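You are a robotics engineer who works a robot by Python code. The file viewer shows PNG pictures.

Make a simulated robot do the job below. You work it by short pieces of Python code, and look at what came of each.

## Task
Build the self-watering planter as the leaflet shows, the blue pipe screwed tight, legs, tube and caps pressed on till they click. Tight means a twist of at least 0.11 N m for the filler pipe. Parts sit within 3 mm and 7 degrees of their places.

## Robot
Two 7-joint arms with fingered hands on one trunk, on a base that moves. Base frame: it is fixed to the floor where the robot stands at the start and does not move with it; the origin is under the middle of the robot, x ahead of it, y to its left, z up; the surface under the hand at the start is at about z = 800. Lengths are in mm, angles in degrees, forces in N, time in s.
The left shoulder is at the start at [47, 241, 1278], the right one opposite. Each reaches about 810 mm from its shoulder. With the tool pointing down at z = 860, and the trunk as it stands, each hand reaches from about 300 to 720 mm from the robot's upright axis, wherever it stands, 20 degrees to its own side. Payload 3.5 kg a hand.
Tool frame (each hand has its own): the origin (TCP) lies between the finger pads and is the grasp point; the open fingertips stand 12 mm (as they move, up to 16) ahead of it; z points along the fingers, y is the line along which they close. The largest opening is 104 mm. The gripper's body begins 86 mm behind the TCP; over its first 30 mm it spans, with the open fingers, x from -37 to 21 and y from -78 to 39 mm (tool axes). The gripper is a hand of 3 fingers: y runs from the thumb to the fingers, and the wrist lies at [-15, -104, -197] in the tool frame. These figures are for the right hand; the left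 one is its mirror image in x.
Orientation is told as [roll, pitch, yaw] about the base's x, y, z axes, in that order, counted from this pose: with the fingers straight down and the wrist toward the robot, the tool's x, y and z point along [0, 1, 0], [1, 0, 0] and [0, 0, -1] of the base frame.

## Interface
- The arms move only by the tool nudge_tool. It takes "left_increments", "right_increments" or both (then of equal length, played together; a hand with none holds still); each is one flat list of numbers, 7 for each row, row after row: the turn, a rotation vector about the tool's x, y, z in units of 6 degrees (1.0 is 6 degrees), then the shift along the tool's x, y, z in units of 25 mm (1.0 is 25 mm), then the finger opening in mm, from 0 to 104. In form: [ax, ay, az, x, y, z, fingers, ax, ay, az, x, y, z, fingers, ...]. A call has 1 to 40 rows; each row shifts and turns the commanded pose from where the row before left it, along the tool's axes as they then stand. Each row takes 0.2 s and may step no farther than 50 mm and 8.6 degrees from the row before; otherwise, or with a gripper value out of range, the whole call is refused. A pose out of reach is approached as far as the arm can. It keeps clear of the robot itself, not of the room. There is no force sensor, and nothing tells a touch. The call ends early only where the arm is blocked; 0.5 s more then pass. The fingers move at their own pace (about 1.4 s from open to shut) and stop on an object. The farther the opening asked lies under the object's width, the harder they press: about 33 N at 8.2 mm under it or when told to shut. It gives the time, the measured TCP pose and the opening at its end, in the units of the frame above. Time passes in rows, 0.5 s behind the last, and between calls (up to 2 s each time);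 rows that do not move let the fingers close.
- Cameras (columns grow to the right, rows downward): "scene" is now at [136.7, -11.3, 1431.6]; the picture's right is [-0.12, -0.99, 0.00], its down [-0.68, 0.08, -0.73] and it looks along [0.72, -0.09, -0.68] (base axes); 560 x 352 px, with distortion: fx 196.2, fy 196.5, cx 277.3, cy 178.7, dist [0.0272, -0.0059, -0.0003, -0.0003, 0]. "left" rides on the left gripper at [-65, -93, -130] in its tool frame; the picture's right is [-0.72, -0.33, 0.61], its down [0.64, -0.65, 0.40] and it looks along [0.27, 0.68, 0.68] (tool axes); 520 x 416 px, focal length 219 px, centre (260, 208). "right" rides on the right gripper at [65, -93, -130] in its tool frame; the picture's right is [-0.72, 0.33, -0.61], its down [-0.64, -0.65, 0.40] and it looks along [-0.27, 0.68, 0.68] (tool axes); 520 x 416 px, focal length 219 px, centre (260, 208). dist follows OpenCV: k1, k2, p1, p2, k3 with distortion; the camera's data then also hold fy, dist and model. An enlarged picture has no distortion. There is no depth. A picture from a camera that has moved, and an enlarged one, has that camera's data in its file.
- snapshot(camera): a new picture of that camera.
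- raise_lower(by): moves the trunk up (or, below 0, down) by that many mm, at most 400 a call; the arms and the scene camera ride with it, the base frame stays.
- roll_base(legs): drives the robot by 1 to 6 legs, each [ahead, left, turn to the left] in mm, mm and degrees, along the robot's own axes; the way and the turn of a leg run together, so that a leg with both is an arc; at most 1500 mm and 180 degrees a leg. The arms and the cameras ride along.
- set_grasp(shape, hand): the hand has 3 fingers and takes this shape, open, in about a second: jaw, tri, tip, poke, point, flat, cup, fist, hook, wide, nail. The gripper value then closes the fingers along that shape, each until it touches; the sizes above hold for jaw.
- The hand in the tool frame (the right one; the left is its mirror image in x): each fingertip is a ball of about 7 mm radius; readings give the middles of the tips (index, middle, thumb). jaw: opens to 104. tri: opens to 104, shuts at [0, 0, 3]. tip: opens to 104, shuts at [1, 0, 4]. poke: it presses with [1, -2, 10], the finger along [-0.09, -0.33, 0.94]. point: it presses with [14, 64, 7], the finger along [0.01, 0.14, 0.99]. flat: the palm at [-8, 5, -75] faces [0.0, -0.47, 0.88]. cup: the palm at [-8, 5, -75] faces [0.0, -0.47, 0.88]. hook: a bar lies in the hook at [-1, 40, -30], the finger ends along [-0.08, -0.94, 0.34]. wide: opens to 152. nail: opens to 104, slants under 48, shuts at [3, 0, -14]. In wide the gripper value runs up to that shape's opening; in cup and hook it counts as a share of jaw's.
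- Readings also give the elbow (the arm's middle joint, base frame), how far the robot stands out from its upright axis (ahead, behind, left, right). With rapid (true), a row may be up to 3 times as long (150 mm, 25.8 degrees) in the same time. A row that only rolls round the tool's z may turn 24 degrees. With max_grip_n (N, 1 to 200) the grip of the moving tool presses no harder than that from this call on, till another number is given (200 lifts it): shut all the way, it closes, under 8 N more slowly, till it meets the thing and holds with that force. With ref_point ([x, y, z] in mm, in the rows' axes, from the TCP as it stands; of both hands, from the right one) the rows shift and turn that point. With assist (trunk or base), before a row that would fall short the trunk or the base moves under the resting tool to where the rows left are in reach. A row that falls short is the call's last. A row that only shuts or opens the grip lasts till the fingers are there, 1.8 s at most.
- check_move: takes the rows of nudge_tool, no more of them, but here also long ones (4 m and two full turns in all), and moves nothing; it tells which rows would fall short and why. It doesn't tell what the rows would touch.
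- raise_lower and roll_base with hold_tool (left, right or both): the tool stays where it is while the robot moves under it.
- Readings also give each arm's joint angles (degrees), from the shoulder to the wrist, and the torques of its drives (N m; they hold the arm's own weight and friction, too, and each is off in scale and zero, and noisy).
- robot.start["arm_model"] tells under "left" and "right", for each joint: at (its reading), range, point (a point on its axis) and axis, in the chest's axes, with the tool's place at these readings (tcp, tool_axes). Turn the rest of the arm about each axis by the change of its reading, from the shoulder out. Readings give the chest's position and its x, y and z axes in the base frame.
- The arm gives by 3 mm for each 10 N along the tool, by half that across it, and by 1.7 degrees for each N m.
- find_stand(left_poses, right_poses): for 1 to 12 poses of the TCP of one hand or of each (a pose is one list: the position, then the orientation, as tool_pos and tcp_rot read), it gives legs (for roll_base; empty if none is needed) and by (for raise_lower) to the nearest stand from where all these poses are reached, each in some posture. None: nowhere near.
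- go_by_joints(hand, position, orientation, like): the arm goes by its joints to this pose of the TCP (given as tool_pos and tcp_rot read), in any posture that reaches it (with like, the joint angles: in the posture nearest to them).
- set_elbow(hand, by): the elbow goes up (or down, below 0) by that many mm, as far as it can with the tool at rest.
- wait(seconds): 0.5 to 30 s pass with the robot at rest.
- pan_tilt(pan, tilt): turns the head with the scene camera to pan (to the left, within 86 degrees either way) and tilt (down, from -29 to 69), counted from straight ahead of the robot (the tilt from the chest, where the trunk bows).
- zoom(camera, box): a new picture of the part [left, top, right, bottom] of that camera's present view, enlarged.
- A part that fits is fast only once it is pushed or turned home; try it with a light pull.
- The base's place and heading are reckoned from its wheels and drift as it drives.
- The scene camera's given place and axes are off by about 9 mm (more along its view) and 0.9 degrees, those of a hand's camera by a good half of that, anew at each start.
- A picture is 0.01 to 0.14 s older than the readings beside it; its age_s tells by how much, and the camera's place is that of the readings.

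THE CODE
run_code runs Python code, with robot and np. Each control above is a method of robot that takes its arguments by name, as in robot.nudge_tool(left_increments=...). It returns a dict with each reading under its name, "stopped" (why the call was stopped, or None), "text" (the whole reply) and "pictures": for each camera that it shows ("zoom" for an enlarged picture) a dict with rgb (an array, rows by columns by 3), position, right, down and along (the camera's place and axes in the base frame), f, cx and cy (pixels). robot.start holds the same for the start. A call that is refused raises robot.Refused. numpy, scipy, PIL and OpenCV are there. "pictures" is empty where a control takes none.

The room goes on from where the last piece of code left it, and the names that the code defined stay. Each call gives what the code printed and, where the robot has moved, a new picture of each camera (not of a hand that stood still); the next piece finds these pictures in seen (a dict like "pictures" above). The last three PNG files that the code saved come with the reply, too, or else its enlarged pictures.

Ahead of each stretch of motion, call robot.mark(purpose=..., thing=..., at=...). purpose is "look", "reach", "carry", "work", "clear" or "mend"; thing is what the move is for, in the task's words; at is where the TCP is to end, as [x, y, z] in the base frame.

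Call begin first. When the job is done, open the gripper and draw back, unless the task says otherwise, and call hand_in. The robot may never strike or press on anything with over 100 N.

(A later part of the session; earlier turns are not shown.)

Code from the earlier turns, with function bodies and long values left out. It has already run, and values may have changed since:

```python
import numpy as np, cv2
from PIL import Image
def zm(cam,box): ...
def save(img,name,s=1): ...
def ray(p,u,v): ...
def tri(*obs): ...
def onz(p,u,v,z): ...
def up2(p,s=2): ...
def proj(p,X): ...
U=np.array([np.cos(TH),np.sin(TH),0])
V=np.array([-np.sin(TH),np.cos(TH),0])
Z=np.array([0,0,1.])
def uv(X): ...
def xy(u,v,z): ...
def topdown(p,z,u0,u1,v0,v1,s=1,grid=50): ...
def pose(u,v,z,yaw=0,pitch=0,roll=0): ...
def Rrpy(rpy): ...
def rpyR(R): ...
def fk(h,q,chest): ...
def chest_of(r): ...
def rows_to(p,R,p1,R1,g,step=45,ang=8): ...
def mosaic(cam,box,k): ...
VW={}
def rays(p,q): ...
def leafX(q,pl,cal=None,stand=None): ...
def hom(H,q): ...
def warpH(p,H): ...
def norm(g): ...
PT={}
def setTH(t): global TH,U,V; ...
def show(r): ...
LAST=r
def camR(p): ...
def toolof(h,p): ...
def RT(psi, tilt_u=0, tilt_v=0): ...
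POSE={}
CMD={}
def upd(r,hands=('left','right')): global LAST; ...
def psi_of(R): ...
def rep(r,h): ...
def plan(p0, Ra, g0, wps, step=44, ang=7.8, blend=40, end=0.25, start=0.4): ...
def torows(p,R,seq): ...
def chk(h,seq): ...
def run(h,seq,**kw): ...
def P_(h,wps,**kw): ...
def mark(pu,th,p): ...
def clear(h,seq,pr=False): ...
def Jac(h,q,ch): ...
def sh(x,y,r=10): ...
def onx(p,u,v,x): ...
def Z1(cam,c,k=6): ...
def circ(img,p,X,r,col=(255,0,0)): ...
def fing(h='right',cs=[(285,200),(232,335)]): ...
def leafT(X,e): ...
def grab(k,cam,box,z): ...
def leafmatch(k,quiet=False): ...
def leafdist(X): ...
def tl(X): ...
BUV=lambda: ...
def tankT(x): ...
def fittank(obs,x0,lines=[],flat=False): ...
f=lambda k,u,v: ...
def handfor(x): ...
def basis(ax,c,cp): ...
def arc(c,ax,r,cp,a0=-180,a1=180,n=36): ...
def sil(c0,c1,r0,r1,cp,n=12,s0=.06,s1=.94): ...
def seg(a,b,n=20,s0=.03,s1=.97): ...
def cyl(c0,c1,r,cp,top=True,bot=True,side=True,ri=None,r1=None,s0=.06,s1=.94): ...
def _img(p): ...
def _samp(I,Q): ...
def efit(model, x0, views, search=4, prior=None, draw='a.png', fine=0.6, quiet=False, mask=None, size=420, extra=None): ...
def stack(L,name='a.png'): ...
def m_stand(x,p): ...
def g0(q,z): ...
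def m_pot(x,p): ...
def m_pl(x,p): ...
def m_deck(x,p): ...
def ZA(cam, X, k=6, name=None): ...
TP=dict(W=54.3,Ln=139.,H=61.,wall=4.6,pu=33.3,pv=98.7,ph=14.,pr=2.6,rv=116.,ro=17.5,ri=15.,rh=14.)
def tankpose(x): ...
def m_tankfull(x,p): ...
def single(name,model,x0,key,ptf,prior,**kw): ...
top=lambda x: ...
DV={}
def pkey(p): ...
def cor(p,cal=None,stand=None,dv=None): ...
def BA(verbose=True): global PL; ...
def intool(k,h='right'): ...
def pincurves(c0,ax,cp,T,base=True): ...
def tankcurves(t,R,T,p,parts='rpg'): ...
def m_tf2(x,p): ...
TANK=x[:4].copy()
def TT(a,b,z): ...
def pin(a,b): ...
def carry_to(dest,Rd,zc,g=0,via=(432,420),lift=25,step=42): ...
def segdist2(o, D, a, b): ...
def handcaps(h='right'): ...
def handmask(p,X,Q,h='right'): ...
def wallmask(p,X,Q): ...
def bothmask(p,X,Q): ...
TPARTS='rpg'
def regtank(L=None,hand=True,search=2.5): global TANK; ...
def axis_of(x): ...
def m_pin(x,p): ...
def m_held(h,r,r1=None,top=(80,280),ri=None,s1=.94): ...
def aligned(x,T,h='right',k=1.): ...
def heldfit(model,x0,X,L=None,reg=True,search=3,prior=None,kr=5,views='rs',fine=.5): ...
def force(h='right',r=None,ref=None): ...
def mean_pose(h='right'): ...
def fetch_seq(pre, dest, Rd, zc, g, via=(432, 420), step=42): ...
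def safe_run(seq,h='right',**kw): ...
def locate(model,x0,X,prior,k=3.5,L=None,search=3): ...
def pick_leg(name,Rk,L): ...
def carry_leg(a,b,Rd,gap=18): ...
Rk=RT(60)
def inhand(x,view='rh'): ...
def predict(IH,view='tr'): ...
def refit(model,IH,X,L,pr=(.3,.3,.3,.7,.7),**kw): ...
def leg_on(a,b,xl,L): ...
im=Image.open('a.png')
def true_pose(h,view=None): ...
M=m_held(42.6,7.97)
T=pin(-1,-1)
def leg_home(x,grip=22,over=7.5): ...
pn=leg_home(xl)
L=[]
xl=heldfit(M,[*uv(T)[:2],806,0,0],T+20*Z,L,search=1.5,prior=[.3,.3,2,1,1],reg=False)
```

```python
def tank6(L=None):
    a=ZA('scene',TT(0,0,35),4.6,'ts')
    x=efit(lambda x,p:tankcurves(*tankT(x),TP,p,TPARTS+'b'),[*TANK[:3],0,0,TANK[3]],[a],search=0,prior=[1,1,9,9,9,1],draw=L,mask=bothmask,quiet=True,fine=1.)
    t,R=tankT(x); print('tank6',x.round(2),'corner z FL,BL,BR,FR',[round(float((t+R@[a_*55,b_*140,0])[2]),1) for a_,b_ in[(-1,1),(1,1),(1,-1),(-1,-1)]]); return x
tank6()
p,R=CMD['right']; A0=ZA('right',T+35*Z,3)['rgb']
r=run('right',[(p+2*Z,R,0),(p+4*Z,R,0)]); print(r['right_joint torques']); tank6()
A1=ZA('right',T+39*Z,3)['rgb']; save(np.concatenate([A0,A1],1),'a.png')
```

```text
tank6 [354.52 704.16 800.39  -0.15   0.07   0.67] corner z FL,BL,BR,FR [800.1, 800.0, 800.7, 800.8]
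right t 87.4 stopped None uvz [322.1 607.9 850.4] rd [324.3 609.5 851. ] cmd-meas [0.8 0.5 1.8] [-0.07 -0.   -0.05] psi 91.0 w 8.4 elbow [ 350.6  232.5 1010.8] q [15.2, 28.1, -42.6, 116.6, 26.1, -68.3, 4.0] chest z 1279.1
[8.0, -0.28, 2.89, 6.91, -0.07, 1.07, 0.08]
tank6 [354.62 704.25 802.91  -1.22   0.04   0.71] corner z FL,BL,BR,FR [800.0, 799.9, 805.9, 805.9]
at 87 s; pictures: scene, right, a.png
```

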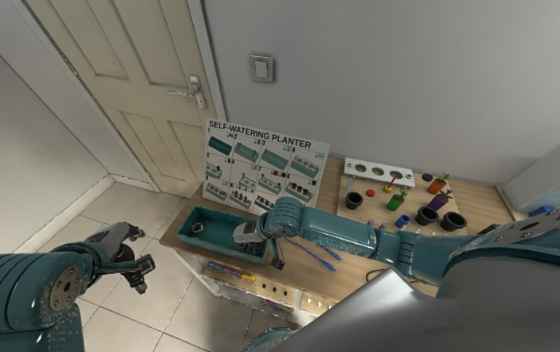

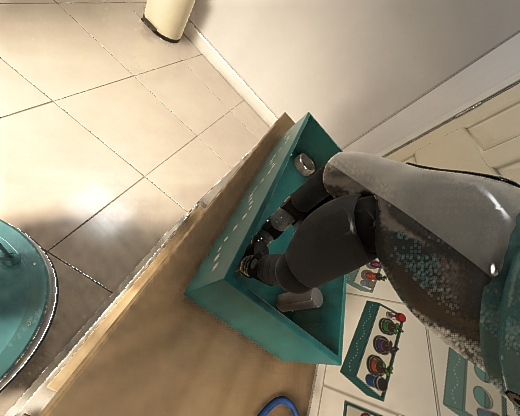

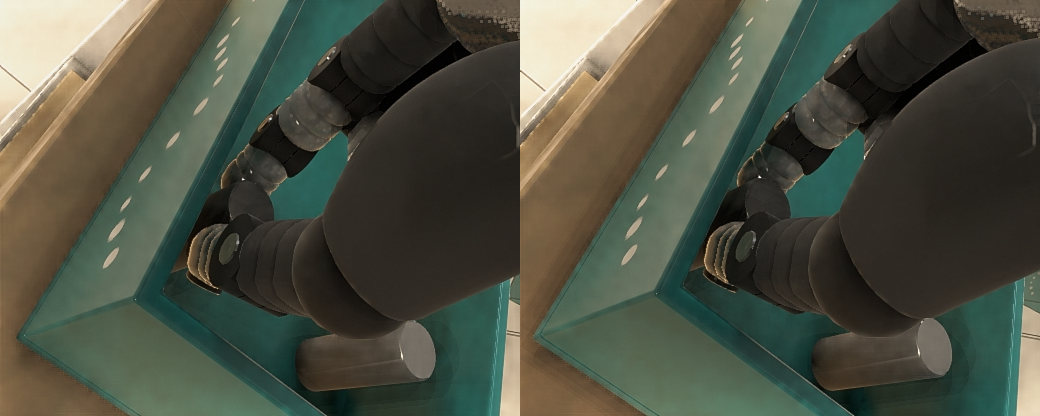

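```python
ZA('right',T+39*Z,3,'tmp'); t_=intool('tmp'); print('DIP',onx(t_,786-520,123,8.5),'PIP',onx(t_,841-520,57,9),'thumb IP',onx(t_,749-520,244,10),LAST['right_fingertips'])
def leg_release(pn,dv=1.5):
    p,R=CMD['right']; mark('clear','leg',pn+50*Z)
    run('right',[((p+pn)/2,R,0),(pn,R,0),(pn+dv*V,R,20)]); return [(pn+dv*V+14*Z,R,21)]
def goto_leg(name,pre,Rk,via=(432,420)):
    X=PT[name]; dest=X.copy(); dest[2]=877; mark('reach','leg',X)
    seq=fetch_seq(pre,dest,Rk,895,28,via=via); clear('right',seq); safe_run(seq)
def pick_leg(name,Rk,L,z=850):
    X=PT[name]; x,tp=locate(m_stand,[*uv(X)[:2],808.2,850.9,7.97],X-20*Z,[99,99,.3,.3,.1],L=L)
    assert np.hypot(*(x[:2]-uv(X)[:2]))<3.5
    G=xy(x[0],x[1],z)-Rk@[0.6,0,0]+(CMD['right'][0]-tp)*[1,1,0]; mark('reach','leg',G)
    run('right',P_('right',[(G,Rk,27)],step=10)+[(G,Rk,0)],max_grip_n=10); print(LAST['right_fingertips']); assert 6<LAST['right_width']<17
L=[]; pre=leg_release(pn); goto_leg('leg3',pre,Rk); regtank(hand=False); pick_leg('leg3',Rk,L,850.5)
carry_leg(1,1,RT(91),gap=20)
T=pin(1,1); xl=heldfit(M,[*uv(POSE['right'][0]-42*Z),0,0],T+35*Z,L,search=4); print('tcp',uv(true_pose('right','rh')[0]),'pin',uv(pin(1,1))); stack([np.concatenate([cv2.resize(L[0],(420,420)),L[1]],1)])
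```

```text
DIP [  8.5  18.  -10. ] PIP [  9.   34.5 -26. ] thumb IP [ 10.  -25.  -19.1] [[1.2, 9.1, 3.7], [-7.9, -2.7, -57.7], [-0.1, -15.7, 3.1]]
right t 88.6 stopped None uvz [323.5 610.5 844.3] rd [324.2 610.3 844.9] cmd-meas [-0.5 -0.5  0.4] [-0.2  -0.01 -0.16] psi 91.2 w 15.6 elbow [ 347.8  234.6 1011.4] q [15.1, 27.9, -42.8, 115.4, 25.9, -67.1, 3.5] chest z 1279.1
min leaflet dist finger,thumb,knuckle,cam,wrist [ 56  89  66 229 207]
right t 91.9 stopped None uvz [519.7 266.6 878.2] rd [520.3 266.7 878. ] cmd-meas [ 0.4 -0.5 -1.2] [ 0.01 -0.07 -0.34] psi 60.3 w 28.8 elbow [ 260.9   10.3 1135.8] q [-48.3, 43.7, 36.3, 116.4, 71.3, -46.9, -27.3] chest z 1280.0
tank [354.98 704.72 799.96   0.81] moved [ 0.19  0.38 -0.04  0.07]
[520.89 265.6  808.23 850.85   7.96] ['48/72 0.10']
right t 94.7 stopped None uvz [521.7 265.1 852.8] rd [522.7 265.6 850.4] cmd-meas [-0.4 -0.2 -2.3] [ 0.01 -0.16 -0.28] psi 60.3 w 11.6 elbow [ 264.4   14.1 1127.3] q [-45.6, 43.5, 31.6, 111.9, 71.1, -43.9, -30.3] chest z 1280.0
[[0.7, 9.5, 4.8], [-9.0, -3.1, -51.4], [0.3, -15.1, 2.6]]
min leaflet dist finger,thumb,knuckle,cam,wrist [ 74  80  83 209 173]
right t 98.7 stopped None uvz [387.5 803.1 880.9] rd [389.  803.8 881. ] cmd-meas [-0.  -0.1 -1.2] [0.   0.11 0.04] psi 91.0 w 11.5 elbow [ 366.2  422.4 1064.3] q [46.2, 4.3, -45.4, 69.0, 35.4, -60.8, -7.0] chest z 1278.8
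tank [355.07 704.87 800.05   0.81] moved [0.09 0.15 0.05 0.  ]
hand cam offset [ 0.5  0.5 -0.1] yaw -0.0
[384.92 801.03 839.16  -0.94   0.5 ] ['47/62 0.12', '41/62 0.12']
tcp [388.  803.6 880.8] pin [386.6 803.1 817.7]
at 99 s; pictures: scene, right, a.png
```

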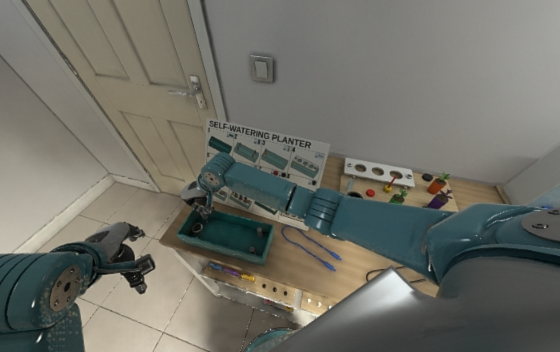

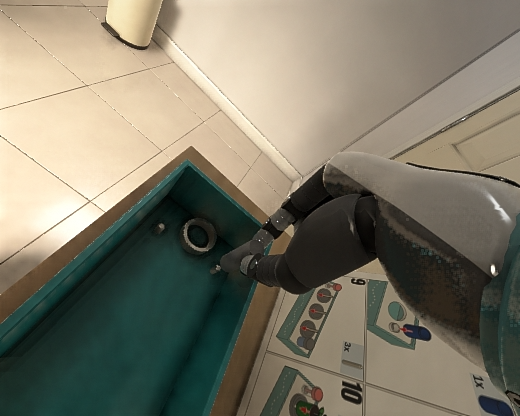

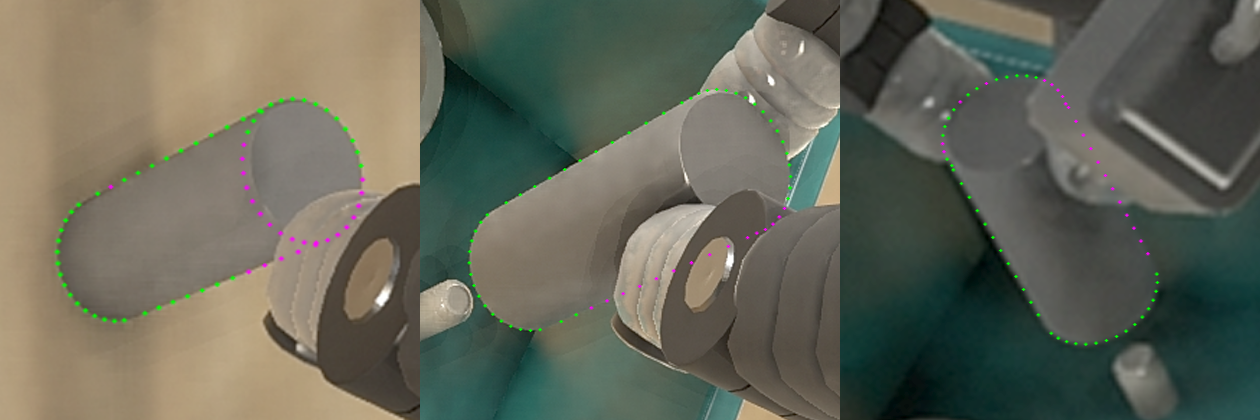

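```python
def leg_on(a,b,xl,L):
    IH=inhand(xl); T=pin(a,b); p1,R1=aligned(xl,T); mark('work','leg',p1-12*Z)
    run('right',P_('right',[(p1+2.5*Z,R1,0)],step=7))
    x=refit(M,IH,T+20*Z,L); IH=inhand(x); T=pin(a,b); e=T-xy(*x[:3]); print(' off',uv(e)); assert -5<e[2]<-.3 and np.hypot(e[0],e[1])<3
    p,R=CMD['right']; p1=p+e
    run('right',[(p1+k*Z,R,0) for k in(-e[2]-.2,.8,-.5,-2,-3.5,-5)])
    x=refit(M,IH,T+20*Z,L,pr=(.4,.4,1,.7,.7)); print(' depth on pin',round(T[2]-x[2],1),'off',uv(T-xy(*x[:3])),LAST['right_fingertips'],LAST['right_joint torques']); return x
def shrink(L,k=.7): save(np.concatenate(L,1),'a.png',k)
L=[]; xl=leg_on(1,1,xl,L); shrink(L)
```

```text
right t 100.1 stopped None uvz [388.9 803.7 860.8] rd [391.4 803.3 863.1] cmd-meas [ 0.9  1.  -0.1] [ 0.28 -0.04 -0.11] psi 91.1 w 11.5 elbow [ 362.7  425.9 1061.4] q [45.6, 3.7, -45.1, 64.7, 37.1, -57.2, -9.7] chest z 1278.8
tank [355.1  704.89 799.98   0.81] moved [ 0.03  0.02 -0.02  0.  ]
hand cam offset [1.9 0.4 0.1] yaw -0.01
[386.63 801.76 818.83   0.41   0.78] ['46/62 0.17', '40/62 0.17']
 pred [386.94 801.64 819.3    0.15   0.28] tcp [390.8 804.1 860.9]
 off [-0.   1.4 -1.1]
right t 101.6 stopped None uvz [389.3 806.1 854.6] rd [391.6 805.9 853.8] cmd-meas [0.4 0.  0.1] [ 0.36 -0.04 -0.03] psi 91.0 w 11.6 elbow [ 357.8  427.4 1063.5] q [45.7, 3.0, -45.2, 62.7, 37.1, -55.9, -10.5] chest z 1278.8
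tank [355.02 704.84 800.     0.82] moved [-0.08 -0.05  0.    0.01]
hand cam offset [ 0.7 -0.3 -0.2] yaw 0.03
[386.24 803.21 812.57  -0.47   0.84] ['46/62 0.09', '40/62 0.18']
 pred [385.8  803.39 812.35   0.41   0.86] tcp [390.  805.8 854.4]
 depth on pin 5.2 off [ 0.3 -0.   5.2] [[0.7, 9.5, 4.8], [-8.8, -2.7, -58.9], [1.3, -14.5, 3.4]] [11.39, -2.68, 1.81, 5.11, 0.04, 0.6, 0.06]
at 102 s; pictures: scene, right, a.png
```

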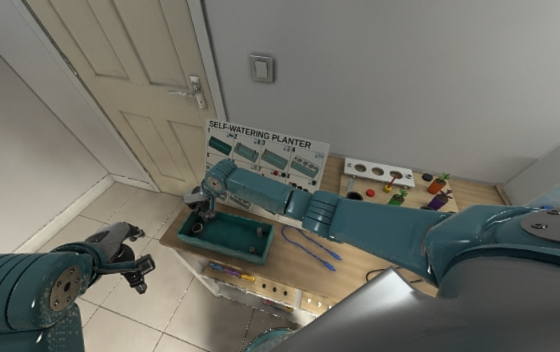

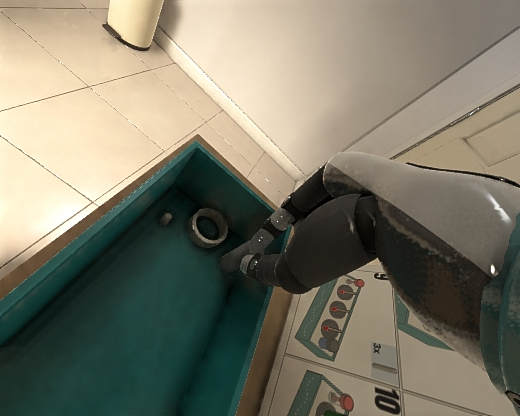

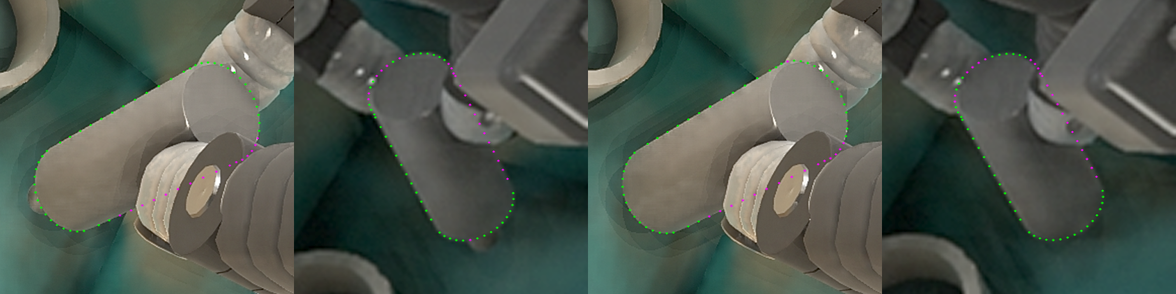

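```python
def leg_home(x,grip=22,over=7.5,up=5):
    p,R=CMD['right']; t=true_pose('right','tr')[0]; pn=p.copy(); pn[2]=t[2]-(x[2]-805.9); mark('work','leg',pn)
    r=run('right',P_('right',[(pn-over*Z,R,0)],step=3,end=.5,start=.7),max_grip_n=grip); print(' press',r['right_fingertips'],r['right_joint torques'])
    regtank(); print(' tcp',uv(true_pose('right','tr')[0]),'neutral z',pn[2].round(1))
    r=run('right',[(pn+k*Z,R,0) for k in(-4,-.5,2.5,up)]); print(' pull',r['right_joint torques']); tank6()
    return pn
pn=leg_home(xl)
save(ZA('right',pin(1,1)+25*Z,3.5)['rgb'],'a.png')
```

```text
right t 103.1 stopped None uvz [390.  806.7 846.9] rd [390.6 805.8 847.6] cmd-meas [-0.2 -0.5 -6.6] [-0.23  0.07 -0.04] psi 91.0 w 9.7 elbow [ 360.6  428.4 1064.1] q [45.4, 2.6, -45.2, 60.8, 37.3, -54.0, -11.7] chest z 1278.7
 press [[0.8, 8.9, 3.1], [-8.8, -2.7, -58.9], [0.8, -13.5, 1.8]] [6.1, -2.11, -0.67, 2.36, 0.03, 0.31, 0.03]
tank [355.11 704.96 799.98   0.82] moved [ 0.09  0.12 -0.02  0.01]
hand cam offset [ 0.5 -0.5 -0. ] yaw 0.04
 tcp [390.5 806.2 846.8] neutral z 847.7
right t 104.4 stopped None uvz [389.2 806.4 851.8] rd [391.5 806.4 850.8] cmd-meas [ 0.5 -0.2  0.9] [ 0.14  0.   -0.15] psi 91.1 w 9.4 elbow [ 358.3  424.3 1064. ] q [45.5, 2.9, -45.2, 61.9, 37.2, -55.0, -11.1] chest z 1278.9
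 pull [15.53, -3.47, 3.37, 7.33, 0.22, 1.29, 0.08]
tank6 [354.9  706.08 801.52   0.41   0.05   0.97] corner z FL,BL,BR,FR [802.6, 802.5, 800.5, 800.6]
at 104 s; pictures: scene, right, a.png
```

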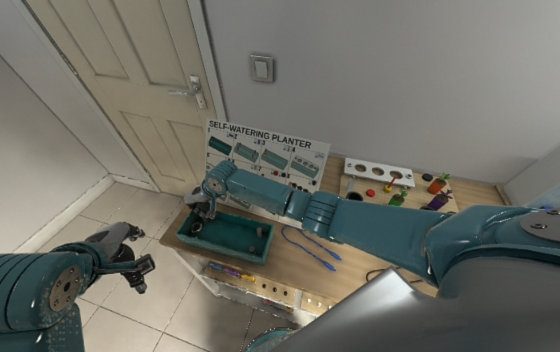

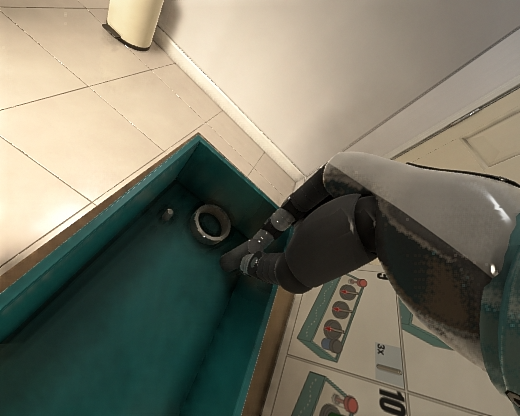

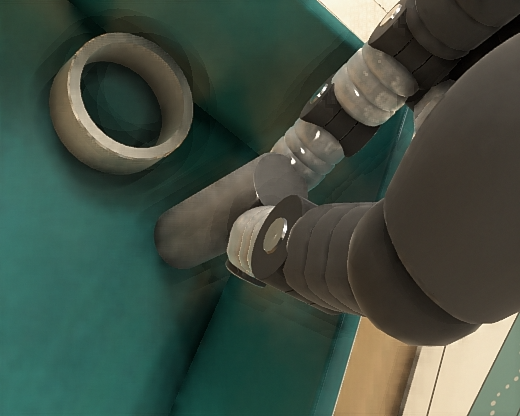

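```python
L=[]; Rk=RT(48); pre=leg_release(pn,-2.5); goto_leg('leg4',pre,Rk); regtank(hand=False); pick_leg('leg4',Rk,L,850.2)
carry_leg(-1,1,RT(91),gap=22)
T=pin(-1,1); xl=heldfit(M,[*uv(POSE['right'][0]-42*Z),0,0],T+35*Z,L,search=4); print('tcp',uv(true_pose('right','rh')[0]),'pin',uv(pin(-1,1))); L[0]=cv2.resize(L[0],(420,420)); shrink(L)
```

```text
right t 105.6 stopped None uvz [390.5 805.  848.6] rd [391.6 805.6 846.9] cmd-meas [-0.8 -1.4 -0.9] [ 0.04 -0.01  0.04] psi 91.0 w 18.1 elbow [ 356.8  424.9 1062.9] q [45.0, 3.0, -45.2, 62.0, 37.1, -54.6, -11.3] chest z 1279.0
min leaflet dist finger,thumb,knuckle,cam,wrist [ 52  75  67 212 176]
right t 109.6 stopped None uvz [521.4 225.9 876.4] rd [521.9 226.1 877. ] cmd-meas [-1.5  0.3  0.6] [ 0.06 -0.13 -0.28] psi 48.3 w 30.1 elbow [ 218.9    7.7 1126.2] q [-50.6, 36.2, 41.7, 117.1, 66.3, -47.2, -21.3] chest z 1280.7
tank [353.18 704.93 799.78   1.35] moved [-1.93 -0.02 -0.22  0.53]
[521.26 226.36 808.17 850.95   7.99] ['49/72 0.07']
right t 112.3 stopped None uvz [520.5 226.5 850.7] rd [521.7 226.1 851.3] cmd-meas [-0.2 -0.7 -0.5] [ 0.09 -0.06 -0.25] psi 48.2 w 11.2 elbow [ 221.8   13.3 1117.4] q [-48.3, 35.7, 37.3, 113.2, 65.1, -44.2, -23.5] chest z 1280.7
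[[0.9, 11.9, 4.1], [-7.4, -3.2, -52.3], [0.6, -13.0, 2.7]]
min leaflet dist finger,thumb,knuckle,cam,wrist [ 78  86  87 222 190]
right t 116.5 stopped None uvz [318.3 801.  882.6] rd [319.6 802.9 882.9] cmd-meas [ 0.7  1.  -0.8] [ 0.09  0.   -0.29] psi 91.3 w 11.5 elbow [ 338.2  421.  1045.6] q [40.7, 1.3, -48.2, 78.4, 26.5, -65.3, 1.8] chest z 1278.6
tank [351.85 704.93 800.     2.19] moved [-1.33 -0.01 -0.    0.83]
hand cam offset [ 1.3  0.3 -0.7] yaw 0.13
[318.06 798.93 842.3   -0.5    2.05] ['46/62 0.06', '3/62 0.07']
tcp [319.6 801.2 881.9] pin [315.3 801.4 817.7]
at 117 s; pictures: scene, right, a.png
```

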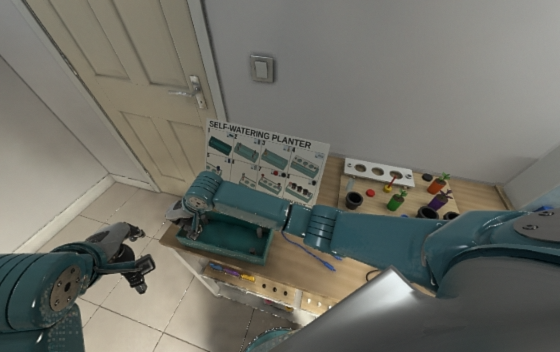

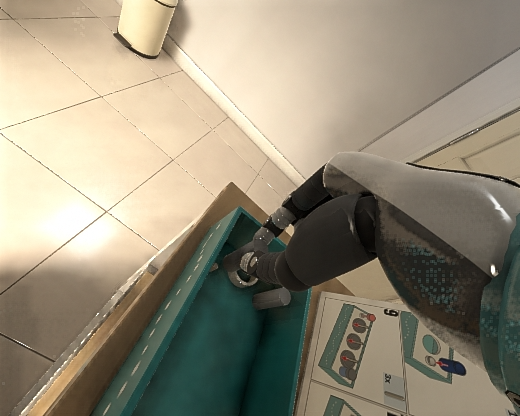

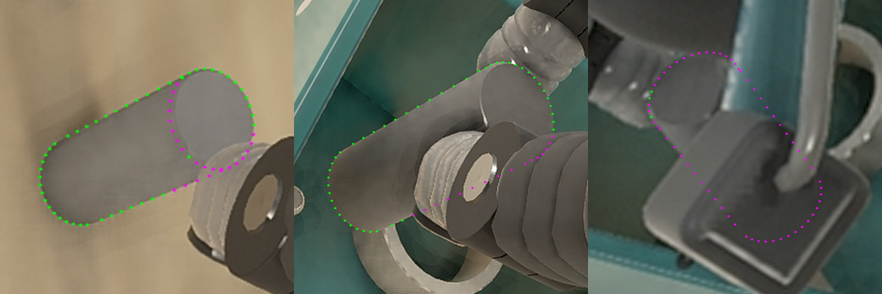

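```python
L=[]; regtank(L,search=4)
def mask2(p,X,Q):
    if p['cam']=='scene': return (X[:,2]>X[:,2].max()-8)&((X-X.mean(0))@V>-4)
    return bothmask(p,X,Q)
ZA('right',T+35*Z,5,'rh'); ZA('scene',T+35*Z,6,'sh')
xl=efit(M,xl,['rh','sh'],search=1.5,mask=mask2,draw=L,fine=.5); print(uv(true_pose('right','rh')[0]),uv(pin(-1,1))); shrink(L,.8)
```

```text
tank [351.93 704.98 799.77   2.18] moved [ 0.08  0.06 -0.23 -0.01]
hand cam offset [ 1.3 -0.1 -0.2] yaw 0.08
[318.52 799.28 841.32  -0.2    3.12] ['46/62 0.06', '18/62 0.20']
[319.6 800.9 882.4] [315.4 801.5 817.7]
at 117 s; pictures: a.png
```

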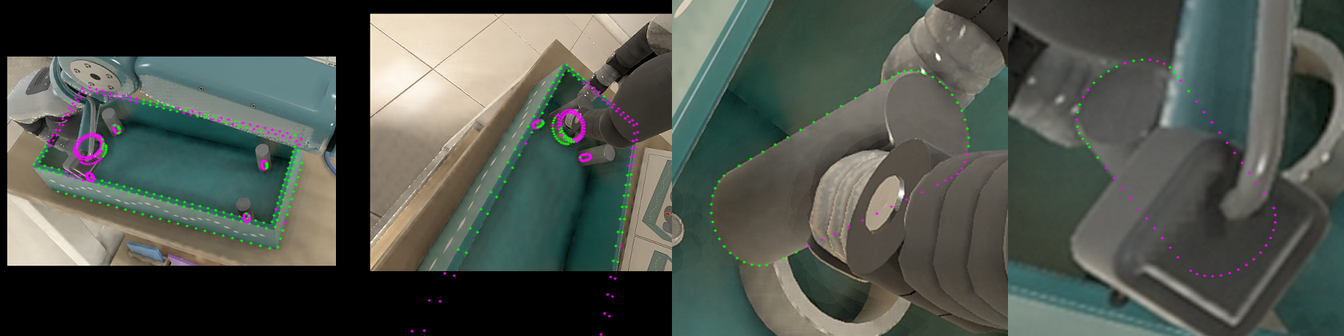

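```python
LEGS=[(1,-1),(-1,-1),(1,1)]; _tc=tankcurves
def tankcurves(t,R,T,p,parts='rpg'):
    o=_tc(t,R,T,p,parts.replace('p','')); cp=p['position']
    if 'p' in parts:
        for a in(1,-1):
            for b in(1,-1):
                c0=t+R@[a*T['pu'],b*T['pv'],5.9]
                if (a,b) in LEGS: c1=c0+42.6*R[:,2]; o+=sil(c0,c1,7.97,7.97,cp,10)+[arc(c1,R[:,2],7.97,cp,80,280,12),arc(c0,R[:,2],7.97,cp,-70,70,8)]
                else: o+=pincurves(c0,R[:,2],cp,T)
    return o
L=[]; regtank(); T=pin(-1,1); v=ZA('right',T,6,'tmp')
xp=efit(lambda x,p:[arc(xy(x[0],x[1],T[2]),Z,x[2],p['position'],-170,170,20)],[*uv(T)[:2],2.1],[v],search=1.,draw=L,fine=.25,prior=[9,9,.3]); print(uv(T))
xl=efit(M,xl,['rh','sh'],search=0,mask=mask2,draw=None,fine=.5)
shrink(L)
```

```text
tank [351.88 704.9  799.96   2.18] moved [-0.05 -0.09 -0.04  0.  ]
hand cam offset [ 1.2 -0.1 -0.2] yaw 0.06
[315.1  801.36   2.12] ['20/20 0.16']
[315.3 801.4 817.7]
[318.44 799.16 841.43  -0.24   3.02] ['46/62 0.05', '18/62 0.20']
at 117 s; pictures: a.png
```

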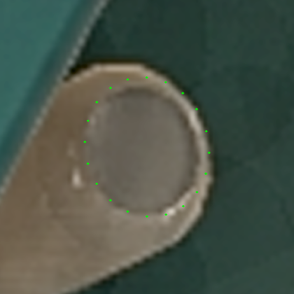

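```python
L=[]; xl=leg_on(-1,1,xl,L); shrink(L)
```

```text
right t 117.9 stopped None uvz [317.7 802.5 862.1] rd [317.8 801.6 861.1] cmd-meas [-1.6 -0.4 -1.5] [ 0.26 -0.06 -0.15] psi 91.1 w 11.4 elbow [ 331.1  410.2 1036.4] q [38.0, 1.9, -48.4, 77.0, 25.8, -58.9, 0.7] chest z 1278.6
tank [351.73 704.9  800.18   2.17] moved [-0.15 -0.    0.18 -0.01]
hand cam offset [-0.3 -0.6 -1. ] yaw -0.09
[316.47 802.07 820.18   0.1    0.61] ['32/62 0.14', '17/62 0.25']
 pred [316.06 802.21 820.13   0.08   0.17] tcp [317.4 801.8 861.1]
 off [-1.3 -0.7 -2.5]
right t 119.5 stopped None uvz [313.9 801.3 852.4] rd [315.7 801.9 853.3] cmd-meas [0.9 0.1 0.8] [ 0.23 -0.18 -0.25] psi 91.2 w 11.4 elbow [ 329.4  411.  1032. ] q [37.3, 1.7, -48.7, 76.1, 25.3, -57.7, 0.6] chest z 1278.6
tank [351.77 704.8  800.39   2.2 ] moved [ 0.04 -0.1   0.39  0.02]
hand cam offset [ 0.6 -1.   0.2] yaw -0.04
[313.5  800.62 811.61   0.57   0.56] ['21/62 0.15', '11/62 0.25']
 pred [313.5  800.51 811.68   0.22   0.59] tcp [314.5 800.3 852.6]
 depth on pin 6.1 off [1.7 0.8 6.1] [[0.9, 11.9, 4.1], [-8.0, -1.8, -59.4], [0.3, -13.0, 3.3]] [9.39, -3.88, 1.27, 5.2, -0.01, 0.54, 0.06]
at 120 s; pictures: scene, right, a.png
```

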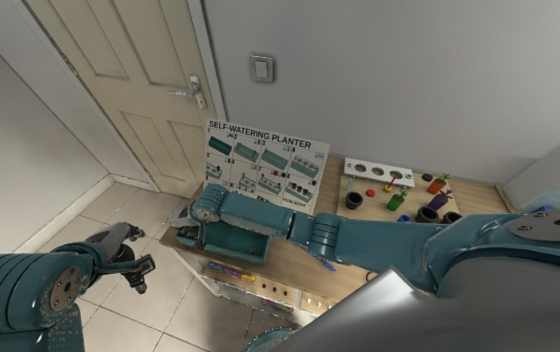

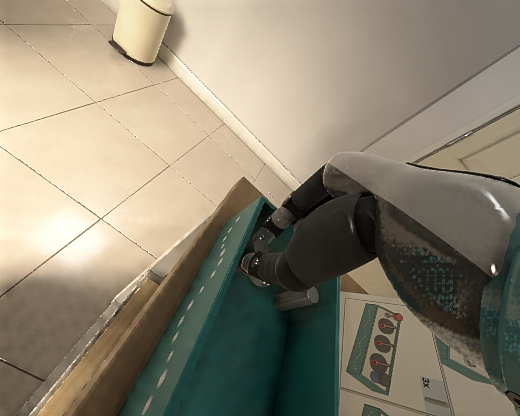

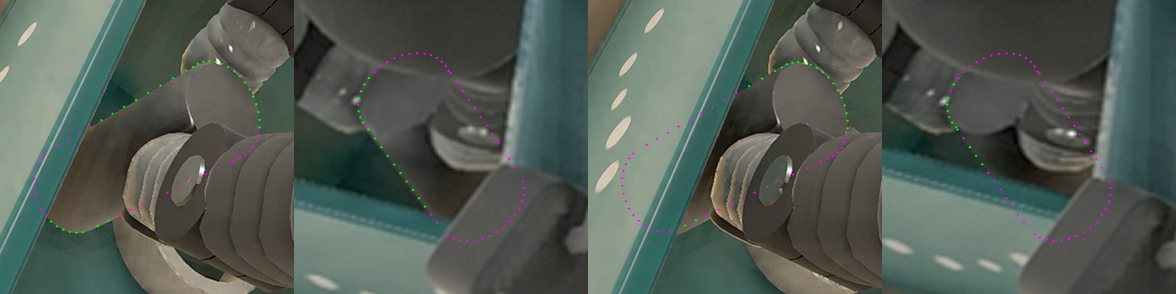

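```python
p,R=CMD['right']; xl[2]+=0.7
pn=leg_home(xl,up=5.5)
save(ZA('right',pin(-1,1)+35*Z,3.5)['rgb'],'a.png')
```

```text
right t 121.0 stopped None uvz [314.2 802.2 847. ] rd [316.3 801.7 846.5] cmd-meas [ 0.5 -0.8 -8.3] [-0.12 -0.03 -0.24] psi 91.2 w 8.8 elbow [ 326.3  411.1 1035. ] q [37.2, 1.4, -48.7, 74.4, 25.3, -55.8, -0.1] chest z 1279.4
 press [[2.0, 10.6, 3.7], [-8.0, -1.8, -59.4], [0.3, -13.0, 3.3]] [5.25, -3.02, -0.58, 1.17, 0.04, 0.15, -0.11]
tank [351.76 704.9  800.12   2.19] moved [-0.01  0.1   0.12 -0.01]
hand cam offset [ 1.6 -0.5 -1.1] yaw 0.01
 tcp [315.9 801.7 845.9] neutral z 846.2
right t 122.0 stopped None uvz [314.9 802.  847.6] rd [315.6 800.7 847.4] cmd-meas [-0.1 -0.6  4.1] [ 0.43 -0.15 -0.12] psi 91.1 w 8.5 elbow [ 329.4  406.4 1033.2] q [37.3, 1.5, -48.7, 75.0, 25.4, -56.9, 0.1] chest z 1280.9
 pull [12.94, -5.64, 2.63, 7.56, 0.15, 1.12, 0.14]
tank6 [351.67 704.47 800.63  -0.23   0.02   2.11] corner z FL,BL,BR,FR [800.1, 800.0, 801.2, 801.2]
at 122 s; pictures: scene, right, a.png
```

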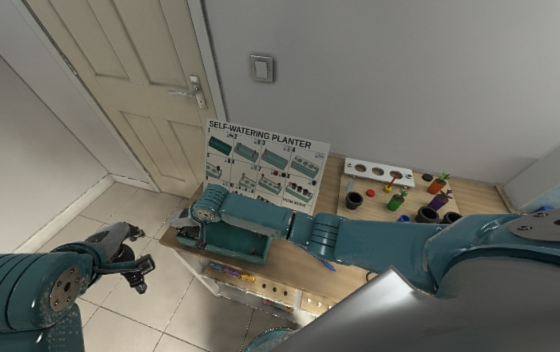

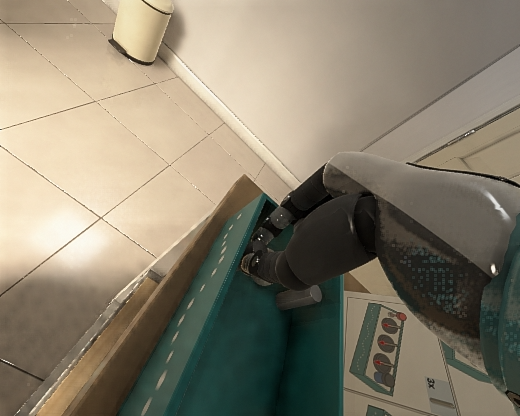

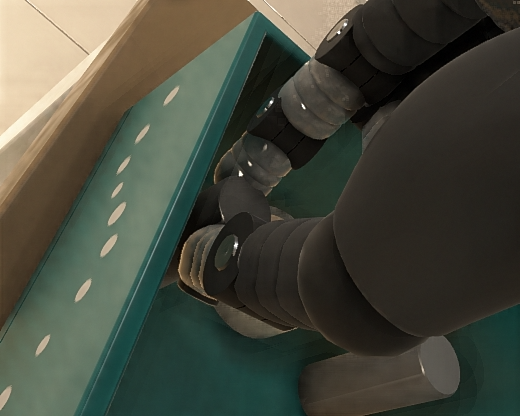

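```python
p,R=CMD['right']; A0=ZA('scene',TT(-40,110,30),6)['rgb']
r=run('right',[(p+3*Z,R,0)]); print(r['right_joint torques']); tank6()
A1=ZA('scene',TT(-40,110,30),6)['rgb']; save(np.concatenate([A0[100:300,150:450],A1[100:300,150:450],np.clip(128+2*(A1.astype(int)-A0),0,255)[100:300,150:450]],1),'a.png',1.3)
```

```text
right t 122.7 stopped None uvz [316.3 801.7 852.8] rd [316.  801.9 852.9] cmd-meas [-1.6 -0.3  1.9] [ 0.23 -0.09 -0.25] psi 91.2 w 8.4 elbow [ 329.5  405.1 1036.8] q [37.5, 1.6, -48.6, 75.8, 25.4, -57.5, 0.3] chest z 1281.0
[13.33, -5.87, 2.9, 7.68, 0.25, 1.58, 0.11]
tank6 [351.75 705.29 803.1    0.88   0.04   2.  ] corner z FL,BL,BR,FR [805.3, 805.2, 800.9, 801.0]
at 123 s; pictures: scene, right, a.png
```

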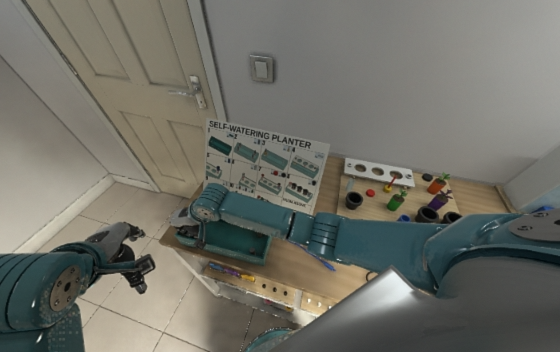

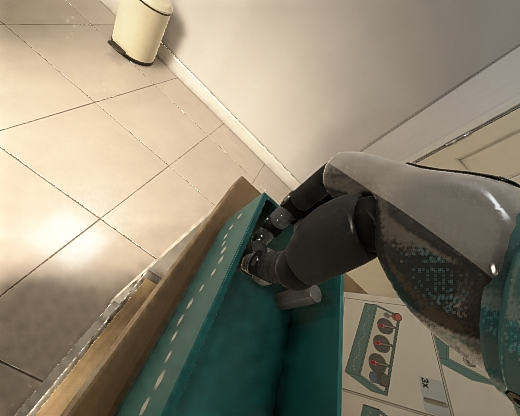

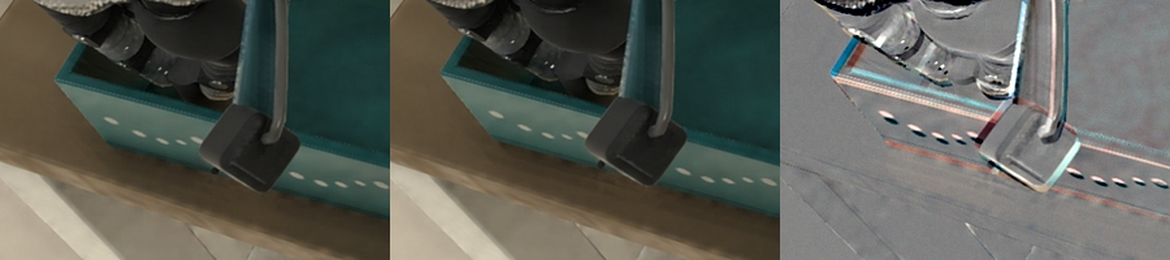

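```python
LEGS.append((-1,1)); p,R=CMD['right']; mark('clear','leg',pn+50*Z)
run('right',[(pn+4*Z,R,0),(pn+.8*Z,R,0),(pn+.8*Z-2*V,R,20)])
Rk=RT(50); FT=PT['floattop']; print(uv(FT)); dest=FT.copy(); dest[2]=915
mark('reach','float',FT)
seq=fetch_seq([(pn-3*V+20*Z,R,20)],dest,Rk,925,24); clear('right',seq); safe_run(seq)
L=[]; regtank(L,hand=False,search=5)
def m_float(x,p,top=True):
    c0=xy(*x[:3]); ax=axis_of(x); hb,rb,ht,rr=FD; cp=p['position']
    return sil(c0,c0+hb*ax,rb,rb,cp,8,.1,.9)+[arc(c0,ax,rb,cp,-75,75,16),arc(c0+hb*ax,ax,rb,cp,85,150,6),arc(c0+hb*ax,ax,rb,cp,210,275,6)]+sil(c0+hb*ax,c0+ht*ax,rr,rr,cp,14,.08,.95)+[arc(c0+ht*ax,ax,rr,cp,100,260,6)]
def m_float_free(x,p):
    global FD; FD=x[3:]; return m_float([*x[:3],0,0],p)
ZA('right',FT-45*Z,3,'rp'); ZA('scene',FT-45*Z,6,'sp')
x=efit(m_float_free,[*uv(FT)[:2],808.5,19,13.6,84,3],['rp','s5b'],search=3,prior=[9,9,.3,9,9,9,9],draw=L,mask=lambda p,X,Q: handmask(p,X,Q) if p['cam']=='right' else np.ones(len(X),bool)); FD=x[3:].copy(); shrink(L,.8); print(uv(mean_pose()),uv(POSE['right'][0]))
```

```text
right t 123.9 stopped None uvz [313.4 800.3 847.8] rd [315.6 801.2 849.1] cmd-meas [ 1.3 -0.9 -0.8] [ 0.11 -0.08 -0.26] psi 91.3 w 16.4 elbow [ 328.9  408.8 1034.4] q [37.0, 1.7, -48.7, 75.4, 25.3, -56.6, 0.1] chest z 1281.1
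[709.8 192.5 891.7]
min leaflet dist finger,thumb,knuckle,cam,wrist [ 57  94  56 221 215]
right t 129.0 stopped None uvz [707.8 191.4 915.7] rd [710.1 192.4 916.4] cmd-meas [ 2.   1.1 -0.7] [ 0.11 -0.24  0.1 ] psi 49.9 w 23.7 elbow [ 390.    47.  1187.2] q [-29.4, 69.1, 26.4, 71.8, 102.0, -47.0, -45.0] chest z 1280.5
tank [350.15 705.84 800.11   2.66] moved [-1.61  0.94  0.11  0.47]
[710.63 192.36 808.29  17.36  13.66  82.78   3.28] ['73/78 0.17', '77/78 0.15']
[709.  192.1 915.5] [707.8 191.4 915.7]
at 129 s; pictures: scene, right, a.png
```

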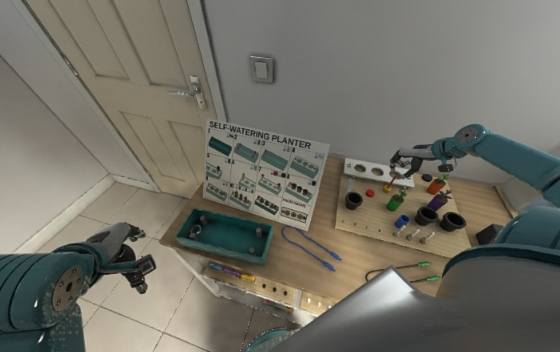

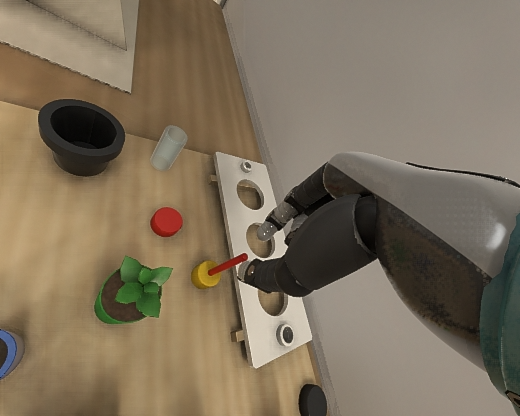

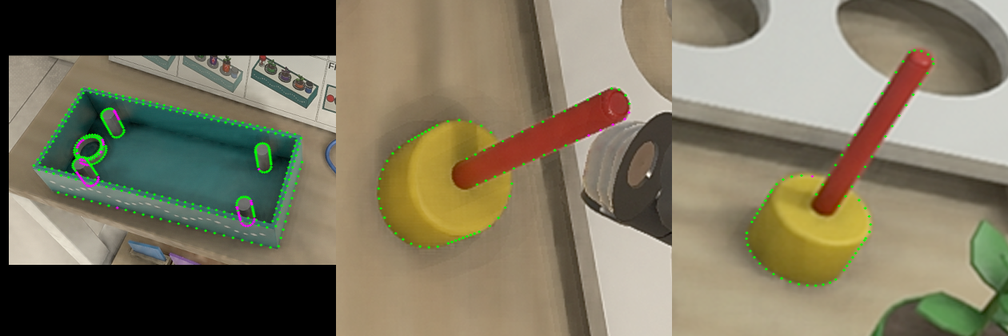

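```python
def centre_and_pinch(model,x0,X,Rk,zt,g,force,L,prior,xoff=.7,k=4,tol=.6,step=10,yoff=-1.):
    x,tp=locate(model,x0,X,prior,L=None,k=k)
    G=xy(x[0],x[1],zt)-Rk@[xoff,yoff,0]+(CMD['right'][0]-tp)*[1,1,0]*.5
    run('right',P_('right',[(G,Rk,g)],step=step))
    x,tp=locate(model,x,X,prior,L=L,k=k,search=2); e=xy(x[0],x[1],tp[2])-Rk@[xoff,yoff,0]-tp; et=Rk.T@e; print(' centring error (tool)',et.round(2),'tcp z',tp[2].round(1)); assert np.linalg.norm(e)<4
    if abs(et[0])<tol and abs(et[1])<1.2: e=0*e
    seq=([(G+e,Rk,g)] if np.any(e) else [])+[(G+e,Rk,0)]
    run('right',seq,max_grip_n=force); print(LAST['right_fingertips']); return x
L=[]; mark('reach','float',xy(710.6,192.4,888))
x=centre_and_pinch(m_float,[710.6,192.4,808.3,0,0],FT-40*Z,Rk,888,20,6,L,[9,9,.3,.1,.1],k=3)
v=ZA('right',FT-30*Z,4,'rp'); L.append(cv2.resize(v['rgb'],(375,300))); shrink(L,1.3)
```

```text
[711.38 192.9  808.49   0.05   0.1 ] ['74/78 0.09']
right t 130.2 stopped None uvz [713.  191.9 888.7] rd [714.1 193.2 888.7] cmd-meas [-0.1  1.5 -0.7] [ 0.12 -0.2  -0.01] psi 50.0 w 20.4 elbow [ 394.1   60.3 1170.1] q [-19.6, 67.6, 16.4, 66.3, 102.7, -45.8, -49.2] chest z 1280.5
[711.2  192.58 809.07   0.08   0.16] ['72/78 0.08']
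 centring error (tool) [ 0.61 -0.67  0.  ] tcp z 888.3
right t 131.9 stopped None uvz [711.8 192.4 887.9] rd [712.  192.  888.5] cmd-meas [0.2 0.9 0.1] [ 0.08 -0.22  0.06] psi 49.9 w 2.5 elbow [ 394.4   55.  1172.3] q [-21.4, 68.5, 16.7, 66.9, 104.2, -44.9, -49.2] chest z 1281.5
[[0.8, 8.3, 3.8], [-9.3, -4.2, -50.5], [-0.1, -9.4, 3.0]]
at 132 s; pictures: scene, right, a.png
```

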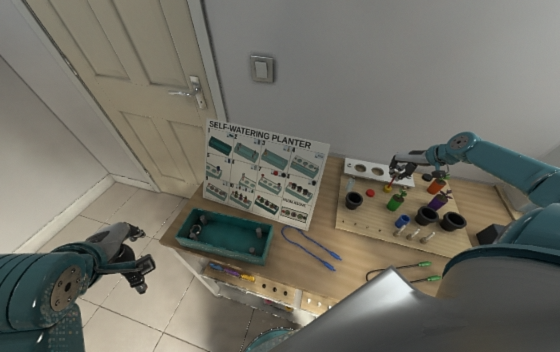

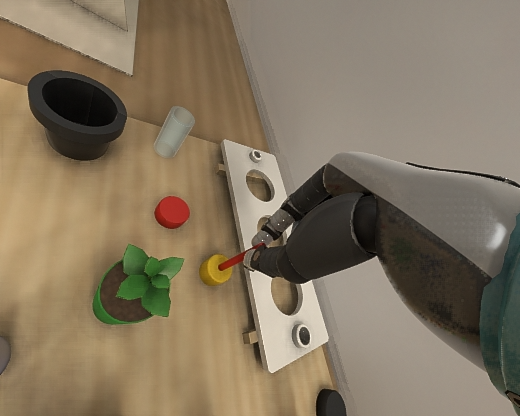

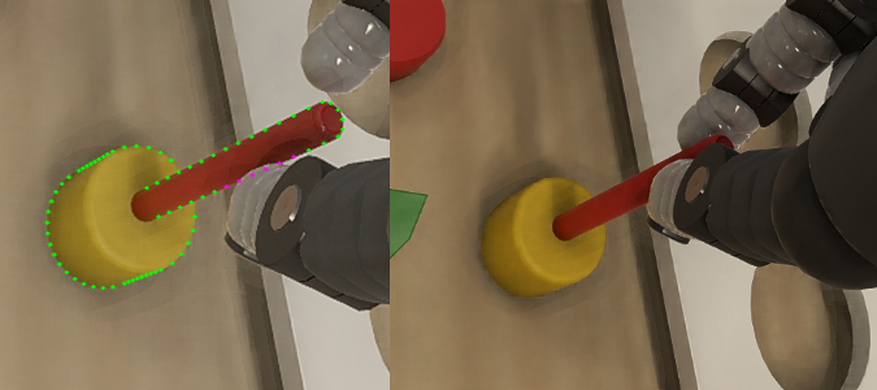

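```python
grab('r14','right',[0,60,400,416],2.6)
def ring(): return TT(0,TP['rv'],TP['rh'])
Rf=RT(122); dest=ring()+(22+80)*Z
seq=carry_to(dest,Rf,962,step=38); clear('right',seq); mark('carry','float',ring()+68*Z); safe_run(seq)
L=[]; regtank(); xf=heldfit(m_float,[*uv(POSE['right'][0]-80*Z),0,0],ring()+50*Z,L,search=5,kr=3.5,reg=False); print('tcp',uv(true_pose('right','rh')[0]),'ring',uv(ring())); shrink(L,1)
```

```text
min leaflet dist finger,thumb,knuckle,cam,wrist [ 83  91  77 190 154]
right t 137.7 stopped None uvz [343.  821.9 919.4] rd [344.8 823.4 919. ] cmd-meas [ 1.8 -0.5  0.1] [ 0.29 -0.14 -0.27] psi 122.3 w 2.1 elbow [ 368.1  467.7 1108.8] q [56.6, -0.9, -47.9, 56.7, 59.4, -67.9, -41.2] chest z 1279.6
tank [350.21 705.99 800.08   2.66] moved [0.06 0.15 0.08 0.  ]
hand cam offset [ 1.  -0.2 -0.8] yaw 0.11
[345.95 815.65 841.05  -2.64   3.2 ] ['61/78 0.11', '55/78 0.19']
tcp [344.  821.7 918.6] ring [344.8 821.5 817.5]
at 138 s; pictures: scene, right, a.png
```

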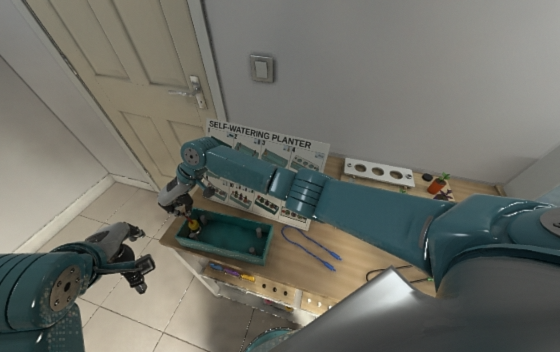

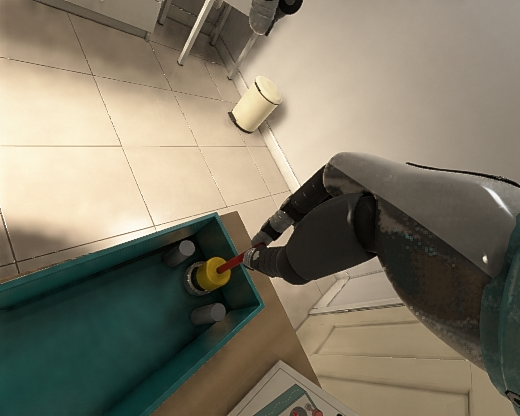

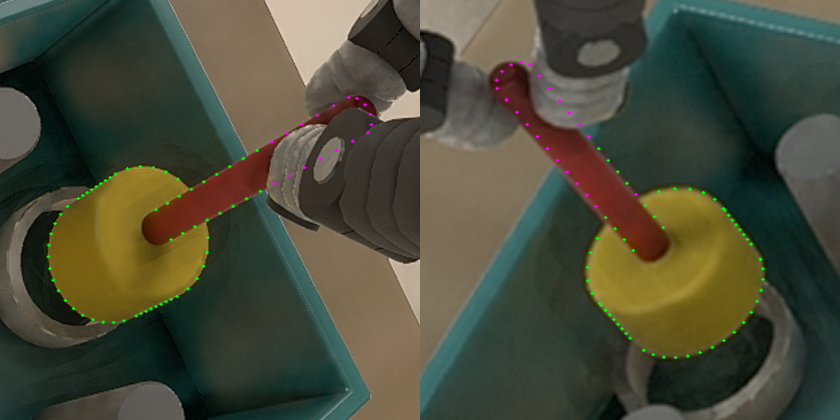

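```python
L=[]
def mask3(p,X,Q): return wallmask(p,X,Q) if p['cam']=='scene' else bothmask(p,X,Q)
xf=efit(m_float,[346,816.5,839.5,-2.6,3.8],['rh','sh'],search=1.5,mask=mask3,draw=L,fine=1.0)
xf=efit(m_float,xf,['rh','sh'],search=0,mask=mask3,draw=L,fine=.5); shrink(L[1:],1)
```

```text
[345.98 815.43 841.09  -2.78   4.5 ] ['62/78 0.14', '74/78 0.20']
[345.98 815.43 841.08  -2.77   4.51] ['63/78 0.13', '74/78 0.20']
at 138 s; pictures: a.png
```

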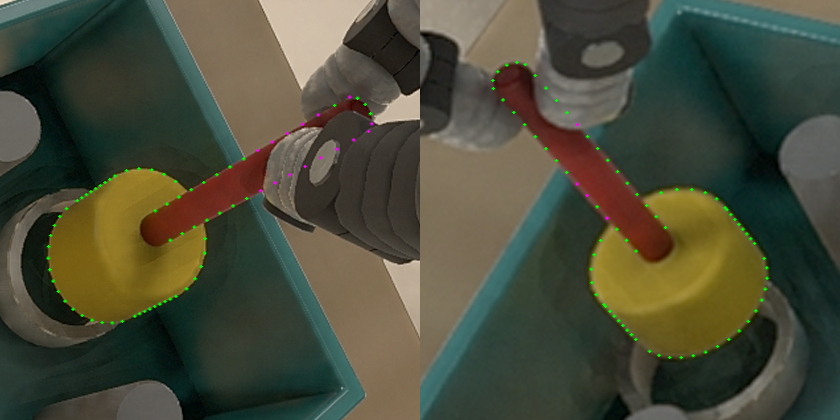

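```python
def refit(model,IH,X,L,pr=(.5,.5,.5,1,1),mask=mask3,kr=3.5,search=0):
    regtank(); x0=predict(IH); vs=[ZA('right',X,kr,'rh'),ZA('scene',X,6,'sh')]
    x=efit(model,x0,vs,search=search,prior=list(pr),mask=mask,draw=L,fine=.6); print(' pred',x0.round(2),'tcp',uv(true_pose('right','tr')[0])); return x
L=[]; IH=inhand(xf); p1,R1=aligned(xf,ring()); mark('carry','float',p1-11*Z)
safe_run(P_('right',[(p1+3*Z,R1,0)],step=7,ang=2))
xf=refit(m_float,IH,ring()+35*Z,L,search=1.5); IH=inhand(xf); e=ring()-xy(*xf[:3]); print('off',uv(e)); assert -5.5<e[2]<-.3 and np.hypot(e[0],e[1])<3
p,R=CMD['right']; p1=p+e
run('right',[(p1+k*Z,R,0) for k in(-e[2]-.2,1,-.5,-2,-4,-6)])
xf=refit(m_float,IH,ring()+30*Z,L,search=1.5); print('depth',uv(ring()-xy(*xf[:3]))); shrink(L)
```

```text
right t 139.2 stopped None uvz [346.1 821.2 899.2] rd [348.2 821.8 900.3] cmd-meas [1.3 0.2 0. ] [ 0.14  0.05 -0.27] psi 122.3 w 2.1 elbow [ 369.1  454.6 1089.9] q [52.7, 0.6, -45.5, 56.7, 62.4, -62.9, -47.4] chest z 1279.6
tank [350.19 706.06 800.01   2.66] moved [-0.02  0.07  0.01  0.  ]
hand cam offset [1.4 0.  0.3] yaw 0.01
[346.05 821.22 821.2   -0.22  -0.01] ['63/78 0.16', '60/78 0.18']
 pred [345.92 821.2  821.71  -0.17  -0.13] tcp [347.5 821.2 899.5]
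off [-1.2  0.4 -3.7]
right t 140.7 stopped None uvz [346.1 820.7 890.9] rd [347.1 821.6 890.6] cmd-meas [ 0.1  1.  -1.4] [ 0.19  0.03 -0.27] psi 122.3 w 1.5 elbow [ 366.   453.7 1091.1] q [52.4, 0.1, -45.6, 54.9, 62.4, -61.8, -48.8] chest z 1279.6
tank [350.22 706.06 800.     2.65] moved [ 0.03  0.    0.   -0.01]
hand cam offset [ 0.6  0.9 -0.7] yaw 0.01
[344.61 821.92 811.33   0.21  -0.27] ['60/78 0.21', '54/78 0.27']
 pred [345.2  821.54 811.93  -0.19   0.03] tcp [346.7 821.6 890.2]
depth [ 0.3 -0.3  6.2]
at 141 s; pictures: scene, right, a.png
```

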